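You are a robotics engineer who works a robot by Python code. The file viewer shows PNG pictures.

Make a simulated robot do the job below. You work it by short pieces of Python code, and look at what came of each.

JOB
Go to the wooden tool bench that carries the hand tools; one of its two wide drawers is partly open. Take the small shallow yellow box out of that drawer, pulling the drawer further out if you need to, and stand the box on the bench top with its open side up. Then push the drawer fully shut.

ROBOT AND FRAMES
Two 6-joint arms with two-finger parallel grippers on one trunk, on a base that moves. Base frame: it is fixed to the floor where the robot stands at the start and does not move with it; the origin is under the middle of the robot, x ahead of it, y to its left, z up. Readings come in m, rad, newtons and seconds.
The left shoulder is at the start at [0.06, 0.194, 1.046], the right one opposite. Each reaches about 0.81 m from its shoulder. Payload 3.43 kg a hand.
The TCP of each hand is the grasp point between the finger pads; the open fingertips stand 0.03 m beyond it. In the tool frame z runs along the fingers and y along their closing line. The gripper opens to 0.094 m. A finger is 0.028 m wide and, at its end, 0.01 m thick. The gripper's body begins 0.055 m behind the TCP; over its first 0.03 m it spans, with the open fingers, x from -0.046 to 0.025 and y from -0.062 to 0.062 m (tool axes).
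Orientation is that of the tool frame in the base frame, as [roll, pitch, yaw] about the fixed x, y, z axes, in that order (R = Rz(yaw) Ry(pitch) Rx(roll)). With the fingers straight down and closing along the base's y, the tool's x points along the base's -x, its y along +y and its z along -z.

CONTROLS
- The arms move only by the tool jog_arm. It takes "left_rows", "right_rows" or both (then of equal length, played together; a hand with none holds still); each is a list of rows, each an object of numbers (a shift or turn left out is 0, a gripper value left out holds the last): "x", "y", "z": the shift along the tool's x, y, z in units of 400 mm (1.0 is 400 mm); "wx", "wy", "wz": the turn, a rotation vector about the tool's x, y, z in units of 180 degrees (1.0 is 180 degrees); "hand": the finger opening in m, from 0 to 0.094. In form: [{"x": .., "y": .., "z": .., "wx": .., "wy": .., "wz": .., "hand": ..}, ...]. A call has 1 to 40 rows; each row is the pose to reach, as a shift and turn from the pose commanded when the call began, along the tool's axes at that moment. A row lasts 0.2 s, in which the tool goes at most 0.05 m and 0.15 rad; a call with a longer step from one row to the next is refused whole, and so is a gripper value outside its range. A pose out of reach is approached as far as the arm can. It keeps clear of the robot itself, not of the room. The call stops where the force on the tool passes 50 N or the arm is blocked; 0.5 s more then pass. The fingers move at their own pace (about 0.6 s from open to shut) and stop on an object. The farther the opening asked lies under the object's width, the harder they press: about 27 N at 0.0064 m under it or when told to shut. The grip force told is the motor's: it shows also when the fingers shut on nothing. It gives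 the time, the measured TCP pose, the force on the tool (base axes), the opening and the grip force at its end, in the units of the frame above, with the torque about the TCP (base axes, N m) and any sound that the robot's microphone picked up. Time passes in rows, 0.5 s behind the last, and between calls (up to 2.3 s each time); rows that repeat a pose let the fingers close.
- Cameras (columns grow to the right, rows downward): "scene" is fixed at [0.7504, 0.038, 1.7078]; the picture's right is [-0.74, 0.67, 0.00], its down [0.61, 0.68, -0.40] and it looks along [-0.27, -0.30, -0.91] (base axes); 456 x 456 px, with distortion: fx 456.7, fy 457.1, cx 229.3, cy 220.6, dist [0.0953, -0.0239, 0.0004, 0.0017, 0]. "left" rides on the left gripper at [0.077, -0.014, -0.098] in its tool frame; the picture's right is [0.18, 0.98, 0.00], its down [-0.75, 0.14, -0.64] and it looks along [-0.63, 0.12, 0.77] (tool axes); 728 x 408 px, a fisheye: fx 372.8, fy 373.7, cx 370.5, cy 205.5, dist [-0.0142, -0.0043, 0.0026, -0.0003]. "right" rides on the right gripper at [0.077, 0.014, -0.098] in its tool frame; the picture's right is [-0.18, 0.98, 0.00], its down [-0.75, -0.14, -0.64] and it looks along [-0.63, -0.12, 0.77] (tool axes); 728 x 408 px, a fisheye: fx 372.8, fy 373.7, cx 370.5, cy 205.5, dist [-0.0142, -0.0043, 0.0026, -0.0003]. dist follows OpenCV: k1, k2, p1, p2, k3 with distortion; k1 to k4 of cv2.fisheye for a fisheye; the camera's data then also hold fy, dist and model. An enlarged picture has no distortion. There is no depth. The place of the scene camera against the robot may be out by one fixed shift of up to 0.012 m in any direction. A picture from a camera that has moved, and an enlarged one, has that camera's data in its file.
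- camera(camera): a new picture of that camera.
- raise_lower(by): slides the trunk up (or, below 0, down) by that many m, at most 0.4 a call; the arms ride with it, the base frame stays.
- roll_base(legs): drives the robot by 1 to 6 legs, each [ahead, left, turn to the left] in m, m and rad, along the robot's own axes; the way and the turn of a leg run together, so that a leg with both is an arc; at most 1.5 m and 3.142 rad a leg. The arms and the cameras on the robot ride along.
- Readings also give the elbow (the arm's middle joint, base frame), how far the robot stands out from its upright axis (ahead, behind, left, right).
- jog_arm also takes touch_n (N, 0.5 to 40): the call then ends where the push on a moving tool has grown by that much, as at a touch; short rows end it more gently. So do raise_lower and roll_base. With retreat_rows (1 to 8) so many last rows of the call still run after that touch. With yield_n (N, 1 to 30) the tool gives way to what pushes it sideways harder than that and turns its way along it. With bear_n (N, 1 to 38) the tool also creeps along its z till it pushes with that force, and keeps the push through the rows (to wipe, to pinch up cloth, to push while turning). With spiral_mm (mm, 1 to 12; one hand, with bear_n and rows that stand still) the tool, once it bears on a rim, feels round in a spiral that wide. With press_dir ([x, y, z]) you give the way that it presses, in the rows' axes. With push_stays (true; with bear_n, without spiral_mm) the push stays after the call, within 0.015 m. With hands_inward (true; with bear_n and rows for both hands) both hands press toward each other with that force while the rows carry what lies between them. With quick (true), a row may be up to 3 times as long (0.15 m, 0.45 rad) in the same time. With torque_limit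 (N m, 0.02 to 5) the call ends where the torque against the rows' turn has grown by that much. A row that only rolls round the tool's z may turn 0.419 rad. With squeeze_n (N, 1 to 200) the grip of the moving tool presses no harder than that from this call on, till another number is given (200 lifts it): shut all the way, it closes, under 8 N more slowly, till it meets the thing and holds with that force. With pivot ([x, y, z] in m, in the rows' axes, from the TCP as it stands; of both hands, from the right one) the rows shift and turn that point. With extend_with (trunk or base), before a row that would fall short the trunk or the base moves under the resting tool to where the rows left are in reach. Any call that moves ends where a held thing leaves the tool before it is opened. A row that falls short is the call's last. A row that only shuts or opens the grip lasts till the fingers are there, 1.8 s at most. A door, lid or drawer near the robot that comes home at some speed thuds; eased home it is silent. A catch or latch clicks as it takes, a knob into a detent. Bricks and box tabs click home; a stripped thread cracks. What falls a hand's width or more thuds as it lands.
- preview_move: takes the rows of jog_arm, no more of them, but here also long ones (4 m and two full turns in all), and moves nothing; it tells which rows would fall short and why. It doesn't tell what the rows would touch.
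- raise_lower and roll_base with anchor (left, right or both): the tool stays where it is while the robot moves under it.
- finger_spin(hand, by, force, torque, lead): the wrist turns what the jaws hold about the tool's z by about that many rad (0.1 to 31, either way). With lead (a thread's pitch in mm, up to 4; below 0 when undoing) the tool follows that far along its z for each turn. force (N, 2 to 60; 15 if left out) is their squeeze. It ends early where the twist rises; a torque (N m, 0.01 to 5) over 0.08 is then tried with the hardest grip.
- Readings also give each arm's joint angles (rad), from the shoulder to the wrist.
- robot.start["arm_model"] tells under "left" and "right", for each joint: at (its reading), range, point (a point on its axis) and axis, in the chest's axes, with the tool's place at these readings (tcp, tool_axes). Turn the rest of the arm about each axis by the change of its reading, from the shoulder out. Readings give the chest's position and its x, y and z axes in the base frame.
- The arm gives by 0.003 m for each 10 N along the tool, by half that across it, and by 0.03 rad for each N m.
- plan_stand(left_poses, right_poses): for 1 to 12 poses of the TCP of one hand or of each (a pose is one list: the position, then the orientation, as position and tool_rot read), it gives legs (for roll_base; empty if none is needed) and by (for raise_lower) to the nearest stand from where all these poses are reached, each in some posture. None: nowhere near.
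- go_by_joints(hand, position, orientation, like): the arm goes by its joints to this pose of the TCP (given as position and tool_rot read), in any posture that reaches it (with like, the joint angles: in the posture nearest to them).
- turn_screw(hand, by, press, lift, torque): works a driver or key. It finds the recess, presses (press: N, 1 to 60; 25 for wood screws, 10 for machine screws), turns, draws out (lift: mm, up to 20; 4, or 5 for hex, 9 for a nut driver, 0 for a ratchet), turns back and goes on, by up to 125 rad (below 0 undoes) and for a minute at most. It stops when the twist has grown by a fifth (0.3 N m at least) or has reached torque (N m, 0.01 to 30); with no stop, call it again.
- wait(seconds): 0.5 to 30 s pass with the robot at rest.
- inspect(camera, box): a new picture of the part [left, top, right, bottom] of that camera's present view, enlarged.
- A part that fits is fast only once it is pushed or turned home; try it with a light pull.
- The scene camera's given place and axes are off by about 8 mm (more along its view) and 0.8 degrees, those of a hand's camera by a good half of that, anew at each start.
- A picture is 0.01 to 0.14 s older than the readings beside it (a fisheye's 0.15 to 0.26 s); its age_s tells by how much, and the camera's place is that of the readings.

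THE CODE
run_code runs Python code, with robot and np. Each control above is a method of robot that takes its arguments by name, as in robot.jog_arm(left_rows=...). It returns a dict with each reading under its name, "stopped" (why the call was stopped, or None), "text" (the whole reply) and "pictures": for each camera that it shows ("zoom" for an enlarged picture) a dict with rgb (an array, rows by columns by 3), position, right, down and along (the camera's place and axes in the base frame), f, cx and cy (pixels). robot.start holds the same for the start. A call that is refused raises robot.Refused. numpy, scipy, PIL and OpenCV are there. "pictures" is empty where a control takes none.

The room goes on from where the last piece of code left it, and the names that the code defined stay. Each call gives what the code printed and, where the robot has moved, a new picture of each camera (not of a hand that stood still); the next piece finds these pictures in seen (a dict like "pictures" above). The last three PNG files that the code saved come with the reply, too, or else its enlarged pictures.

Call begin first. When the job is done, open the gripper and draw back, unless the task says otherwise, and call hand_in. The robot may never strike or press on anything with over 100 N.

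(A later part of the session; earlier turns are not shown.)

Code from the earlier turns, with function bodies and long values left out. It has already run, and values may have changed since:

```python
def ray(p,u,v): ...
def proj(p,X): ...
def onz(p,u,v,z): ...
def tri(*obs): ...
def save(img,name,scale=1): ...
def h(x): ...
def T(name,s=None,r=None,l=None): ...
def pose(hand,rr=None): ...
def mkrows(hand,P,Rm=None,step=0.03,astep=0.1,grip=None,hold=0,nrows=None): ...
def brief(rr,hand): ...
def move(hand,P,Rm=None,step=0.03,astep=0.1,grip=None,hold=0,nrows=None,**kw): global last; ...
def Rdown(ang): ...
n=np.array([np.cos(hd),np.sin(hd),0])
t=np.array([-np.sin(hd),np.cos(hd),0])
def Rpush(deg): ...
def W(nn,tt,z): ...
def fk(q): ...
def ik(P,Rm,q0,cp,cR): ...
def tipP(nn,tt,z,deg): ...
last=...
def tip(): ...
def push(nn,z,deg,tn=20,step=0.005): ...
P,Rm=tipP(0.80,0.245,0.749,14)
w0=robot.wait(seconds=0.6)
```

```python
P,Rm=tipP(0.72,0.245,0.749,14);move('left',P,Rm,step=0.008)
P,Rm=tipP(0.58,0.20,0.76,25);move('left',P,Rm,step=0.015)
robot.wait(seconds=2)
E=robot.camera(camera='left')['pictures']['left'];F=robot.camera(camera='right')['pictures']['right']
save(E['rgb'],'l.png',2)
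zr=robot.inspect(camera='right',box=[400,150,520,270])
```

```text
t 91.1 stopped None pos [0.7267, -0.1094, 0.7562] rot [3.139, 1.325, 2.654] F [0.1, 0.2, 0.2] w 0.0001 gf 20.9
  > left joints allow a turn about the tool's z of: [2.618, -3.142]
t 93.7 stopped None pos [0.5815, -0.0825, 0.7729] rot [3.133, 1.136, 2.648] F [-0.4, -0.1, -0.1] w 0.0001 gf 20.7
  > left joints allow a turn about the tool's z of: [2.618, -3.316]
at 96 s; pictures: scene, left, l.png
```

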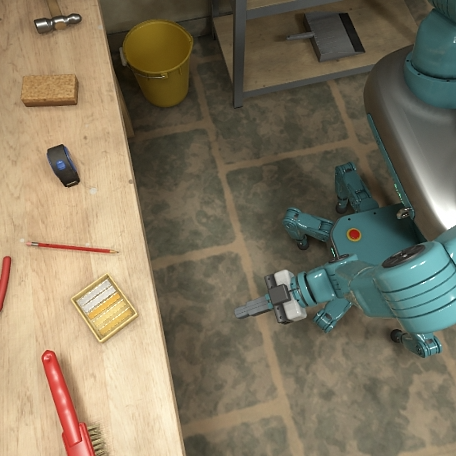

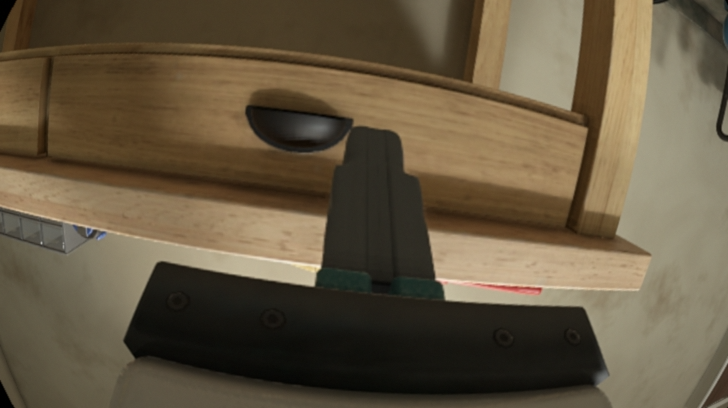

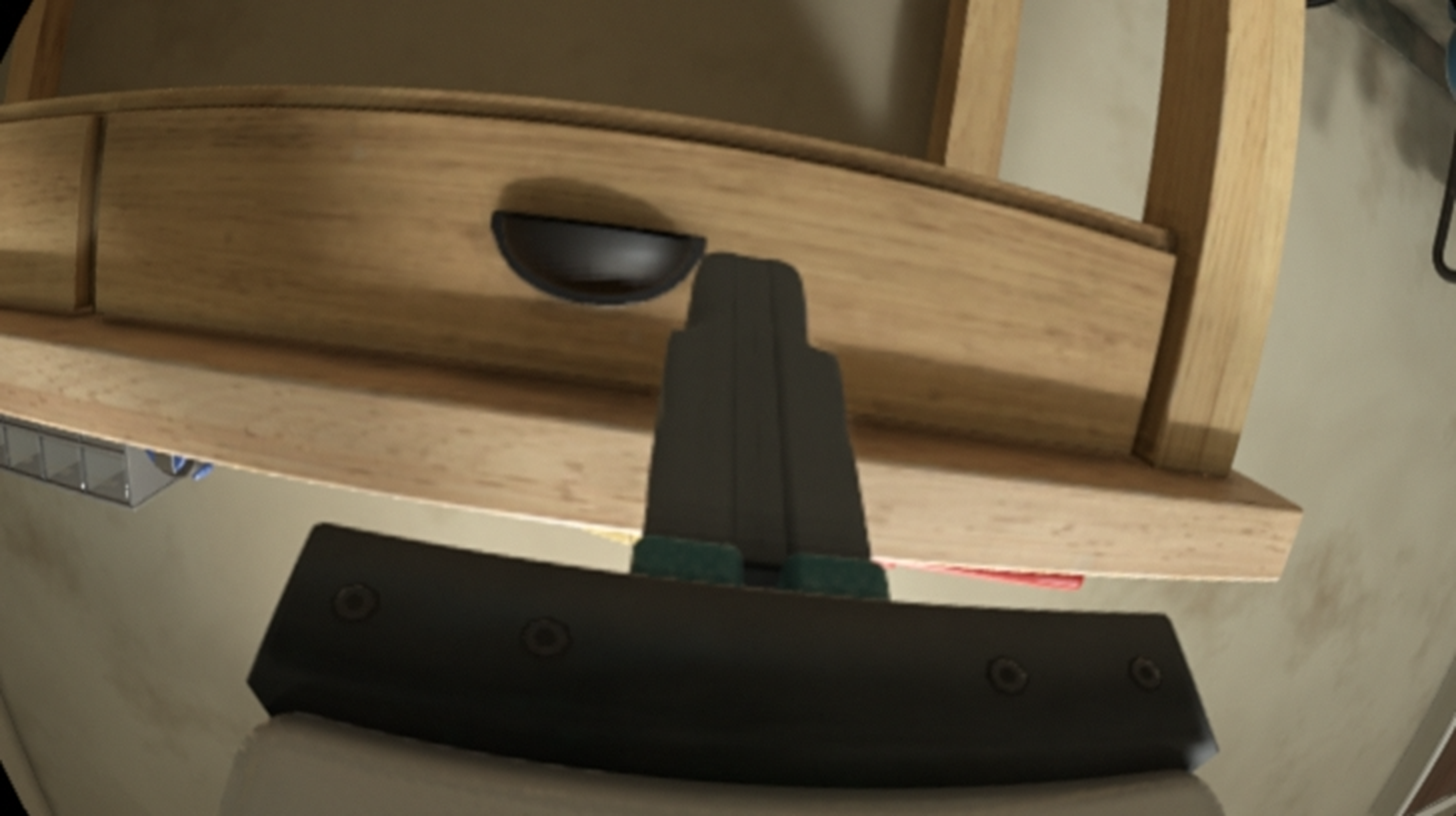

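```python
z1=robot.inspect(camera='left',box=[0,30,140,190])['pictures']['zoom']
P,Rm=tipP(0.56,0.22,0.90,30);move('left',P,Rm,step=0.02,grip=0.094)
z2=robot.inspect(camera='scene',box=[40,230,170,360])['pictures']['zoom']
z3=robot.inspect(camera='right',box=[400,160,540,260])['pictures']['zoom']
save(z1['rgb'],'a.png');save(z2['rgb'],'b.png');save(z3['rgb'],'c.png')
```

```text
t 97.8 stopped None pos [0.5744, -0.057, 0.9148] rot [-3.131, 1.045, 2.662] F [0.3, -0.1, 0.5] w 0.094 gf 0.0
  > left joints allow a turn about the tool's z of: [2.618, -3.316]
at 98 s; pictures: scene, left, a.png, b.png, c.png
```

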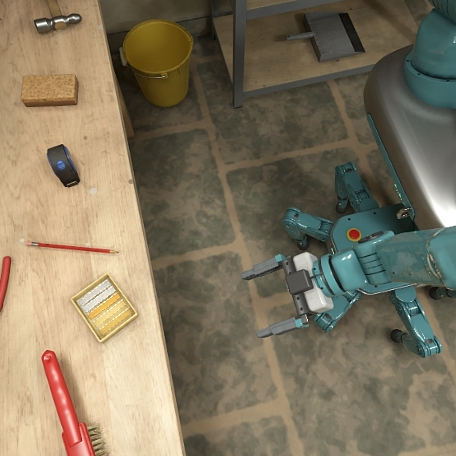

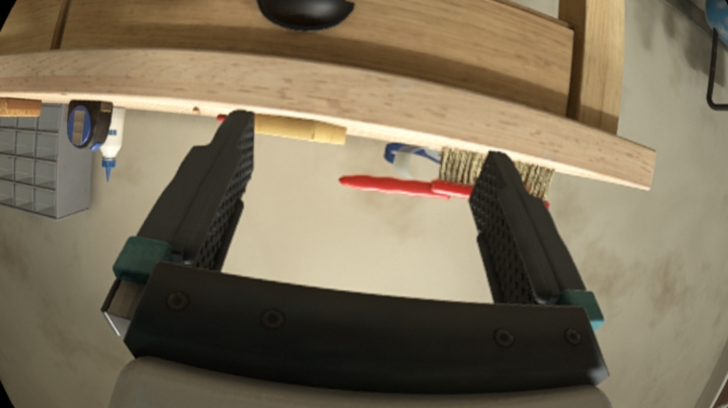

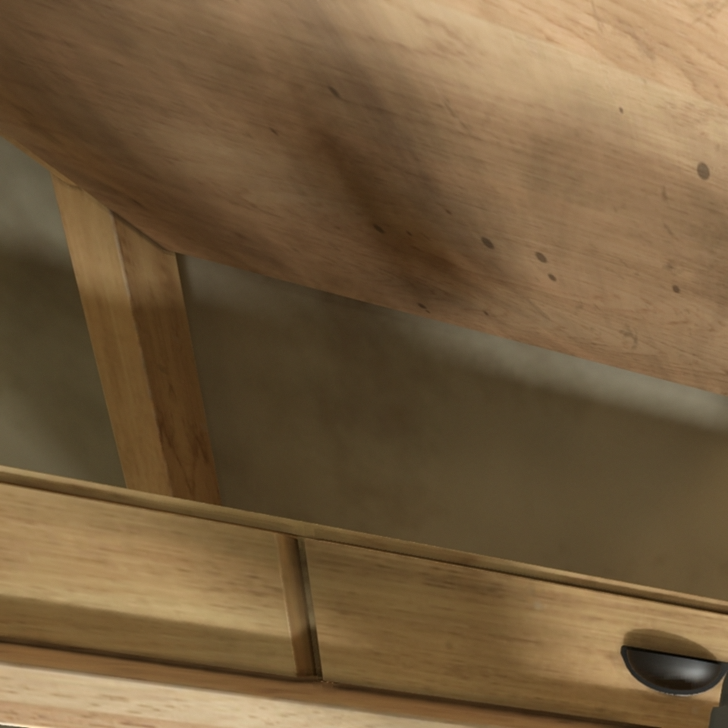

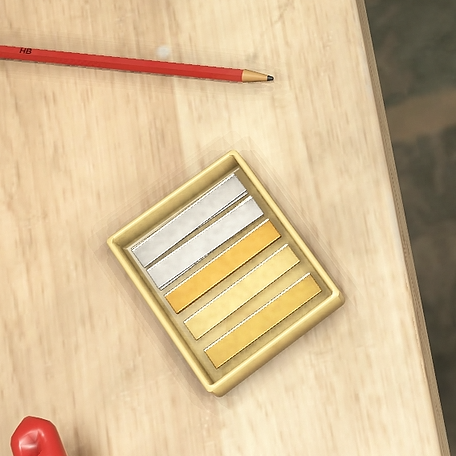

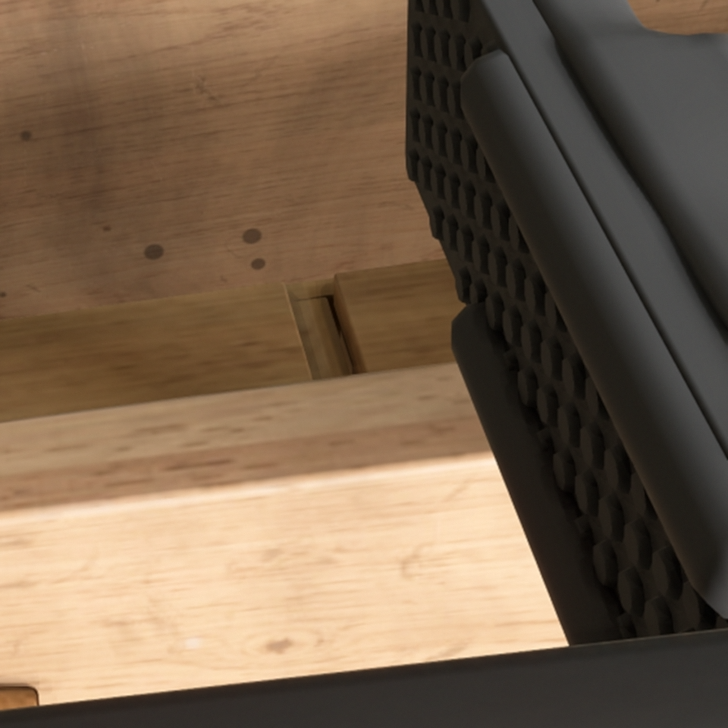

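```python
P,Rm=tipP(0.58,0.245,0.76,25);move('left',P,Rm,step=0.02,grip=0.0)
P,Rm=tipP(0.68,0.245,0.749,14);move('left',P,Rm,step=0.015)
push(0.765,0.749,14,tn=6,step=0.005)
push(0.795,0.749,14,tn=20,step=0.0015)
w0=robot.wait(seconds=0.6);print(w0['left_contact_force'],w0['left_position'])
```

```text
t 99.8 stopped None pos [0.6035, -0.0428, 0.7711] rot [3.14, 1.135, 2.648] F [-0.1, 0.7, -0.5] w 0.044 gf 0.1
  > left joints allow a turn about the tool's z of: [2.618, -3.316]
t 102.0 stopped None pos [0.691, -0.088, 0.7569] rot [3.124, 1.328, 2.632] F [0.5, -0.1, -0.5] w 0.0 gf 16.0
  > left joints allow a turn about the tool's z of: [2.618, -3.316]
t 105.8 stopped None pos [0.7641, -0.1284, 0.7577] rot [-3.127, 1.328, 2.676] F [-0.5, 0.0, -0.5] w 0.0 gf 16.1
  > left joints allow a turn about the tool's z of: [2.793, -3.142]
tip [0.7642 0.2451 0.7505] Fn -0.4416361725469169
t 109.6 stopped stopped in row 17 (left hand): the force on the tool changed by as much as was asked; the commanded pose now lies on the row's line, as far along as the tool got pos [0.7787, -0.1342, 0.7544] rot [-3.131, 1.33, 2.666] F [-4.4, 3.4, 1.4] w 0.0 gf 16.1
  > left joints allow a turn about the tool's z of: [2.793, -3.142]
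  > stopped in row 17 (left hand): the force on the tool changed by as much as was asked; the commanded pose now lies on the row's line, as far along as the tool got
tip [0.7799 0.2466 0.7472] Fn -5.480523278501193
[-4.7, 4.9, -1.4] [0.7787, -0.1342, 0.7545]
at 110 s; pictures: scene, left
```

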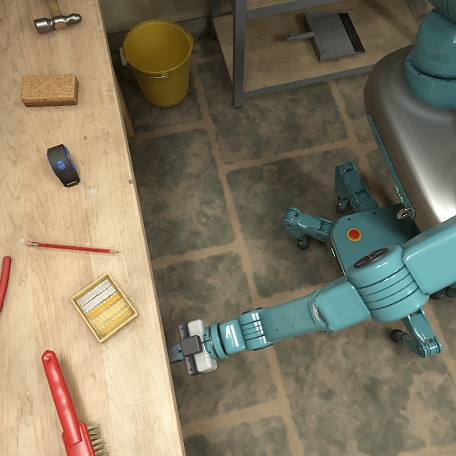

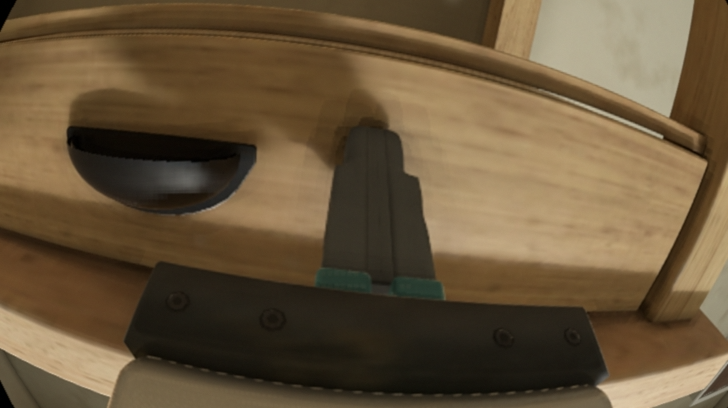

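```python
P,Rm=tipP(0.72,0.245,0.749,14);move('left',P,Rm,step=0.008)
P,Rm=tipP(0.56,0.22,0.78,27);move('left',P,Rm,step=0.015)
last=robot.jog_arm(left_rows=[{'hand':0.094}]*4);brief(last,'left')
last=robot.wait(seconds=2);print(last['left_gripper_width'],last['right_gripper_width'])
```

```text
t 112.3 stopped None pos [0.7266, -0.1067, 0.7573] rot [3.138, 1.319, 2.649] F [-0.3, -0.1, -0.5] w 0.0 gf 16.3
  > left joints allow a turn about the tool's z of: [2.618, -3.142]
t 115.0 stopped None pos [0.5742, -0.0561, 0.794] rot [3.131, 1.1, 2.642] F [0.2, 0.3, 0.1] w 0.0 gf 15.8
  > left joints allow a turn about the tool's z of: [2.443, -3.316]
t 116.6 stopped None pos [0.5739, -0.0569, 0.7938] rot [3.129, 1.1, 2.639] F [-0.2, 0.2, 0.1] w 0.0941 gf 0.0
  > left joints allow a turn about the tool's z of: [2.443, -3.316]
0.0941 0.0938
at 119 s; pictures: scene, left
```

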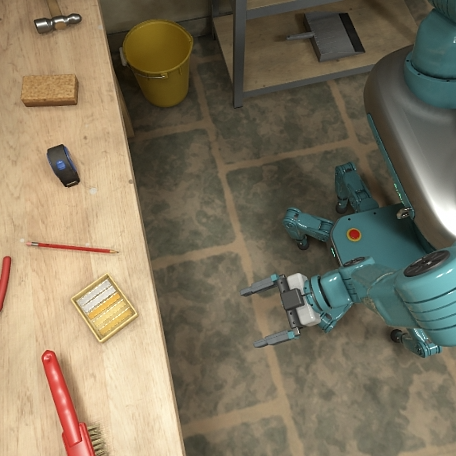

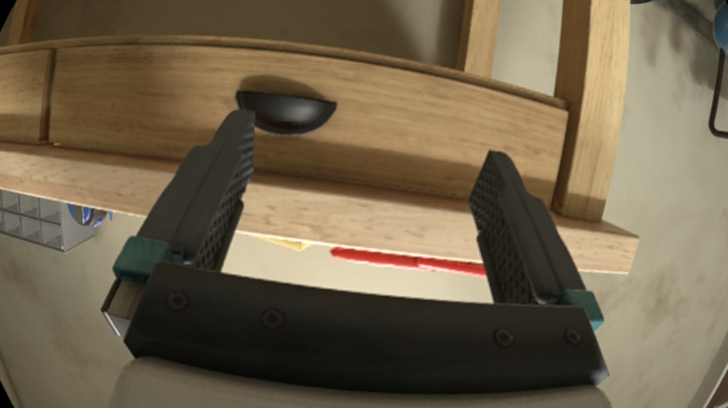

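Request:
hand_in()

```text
Handed in.
```

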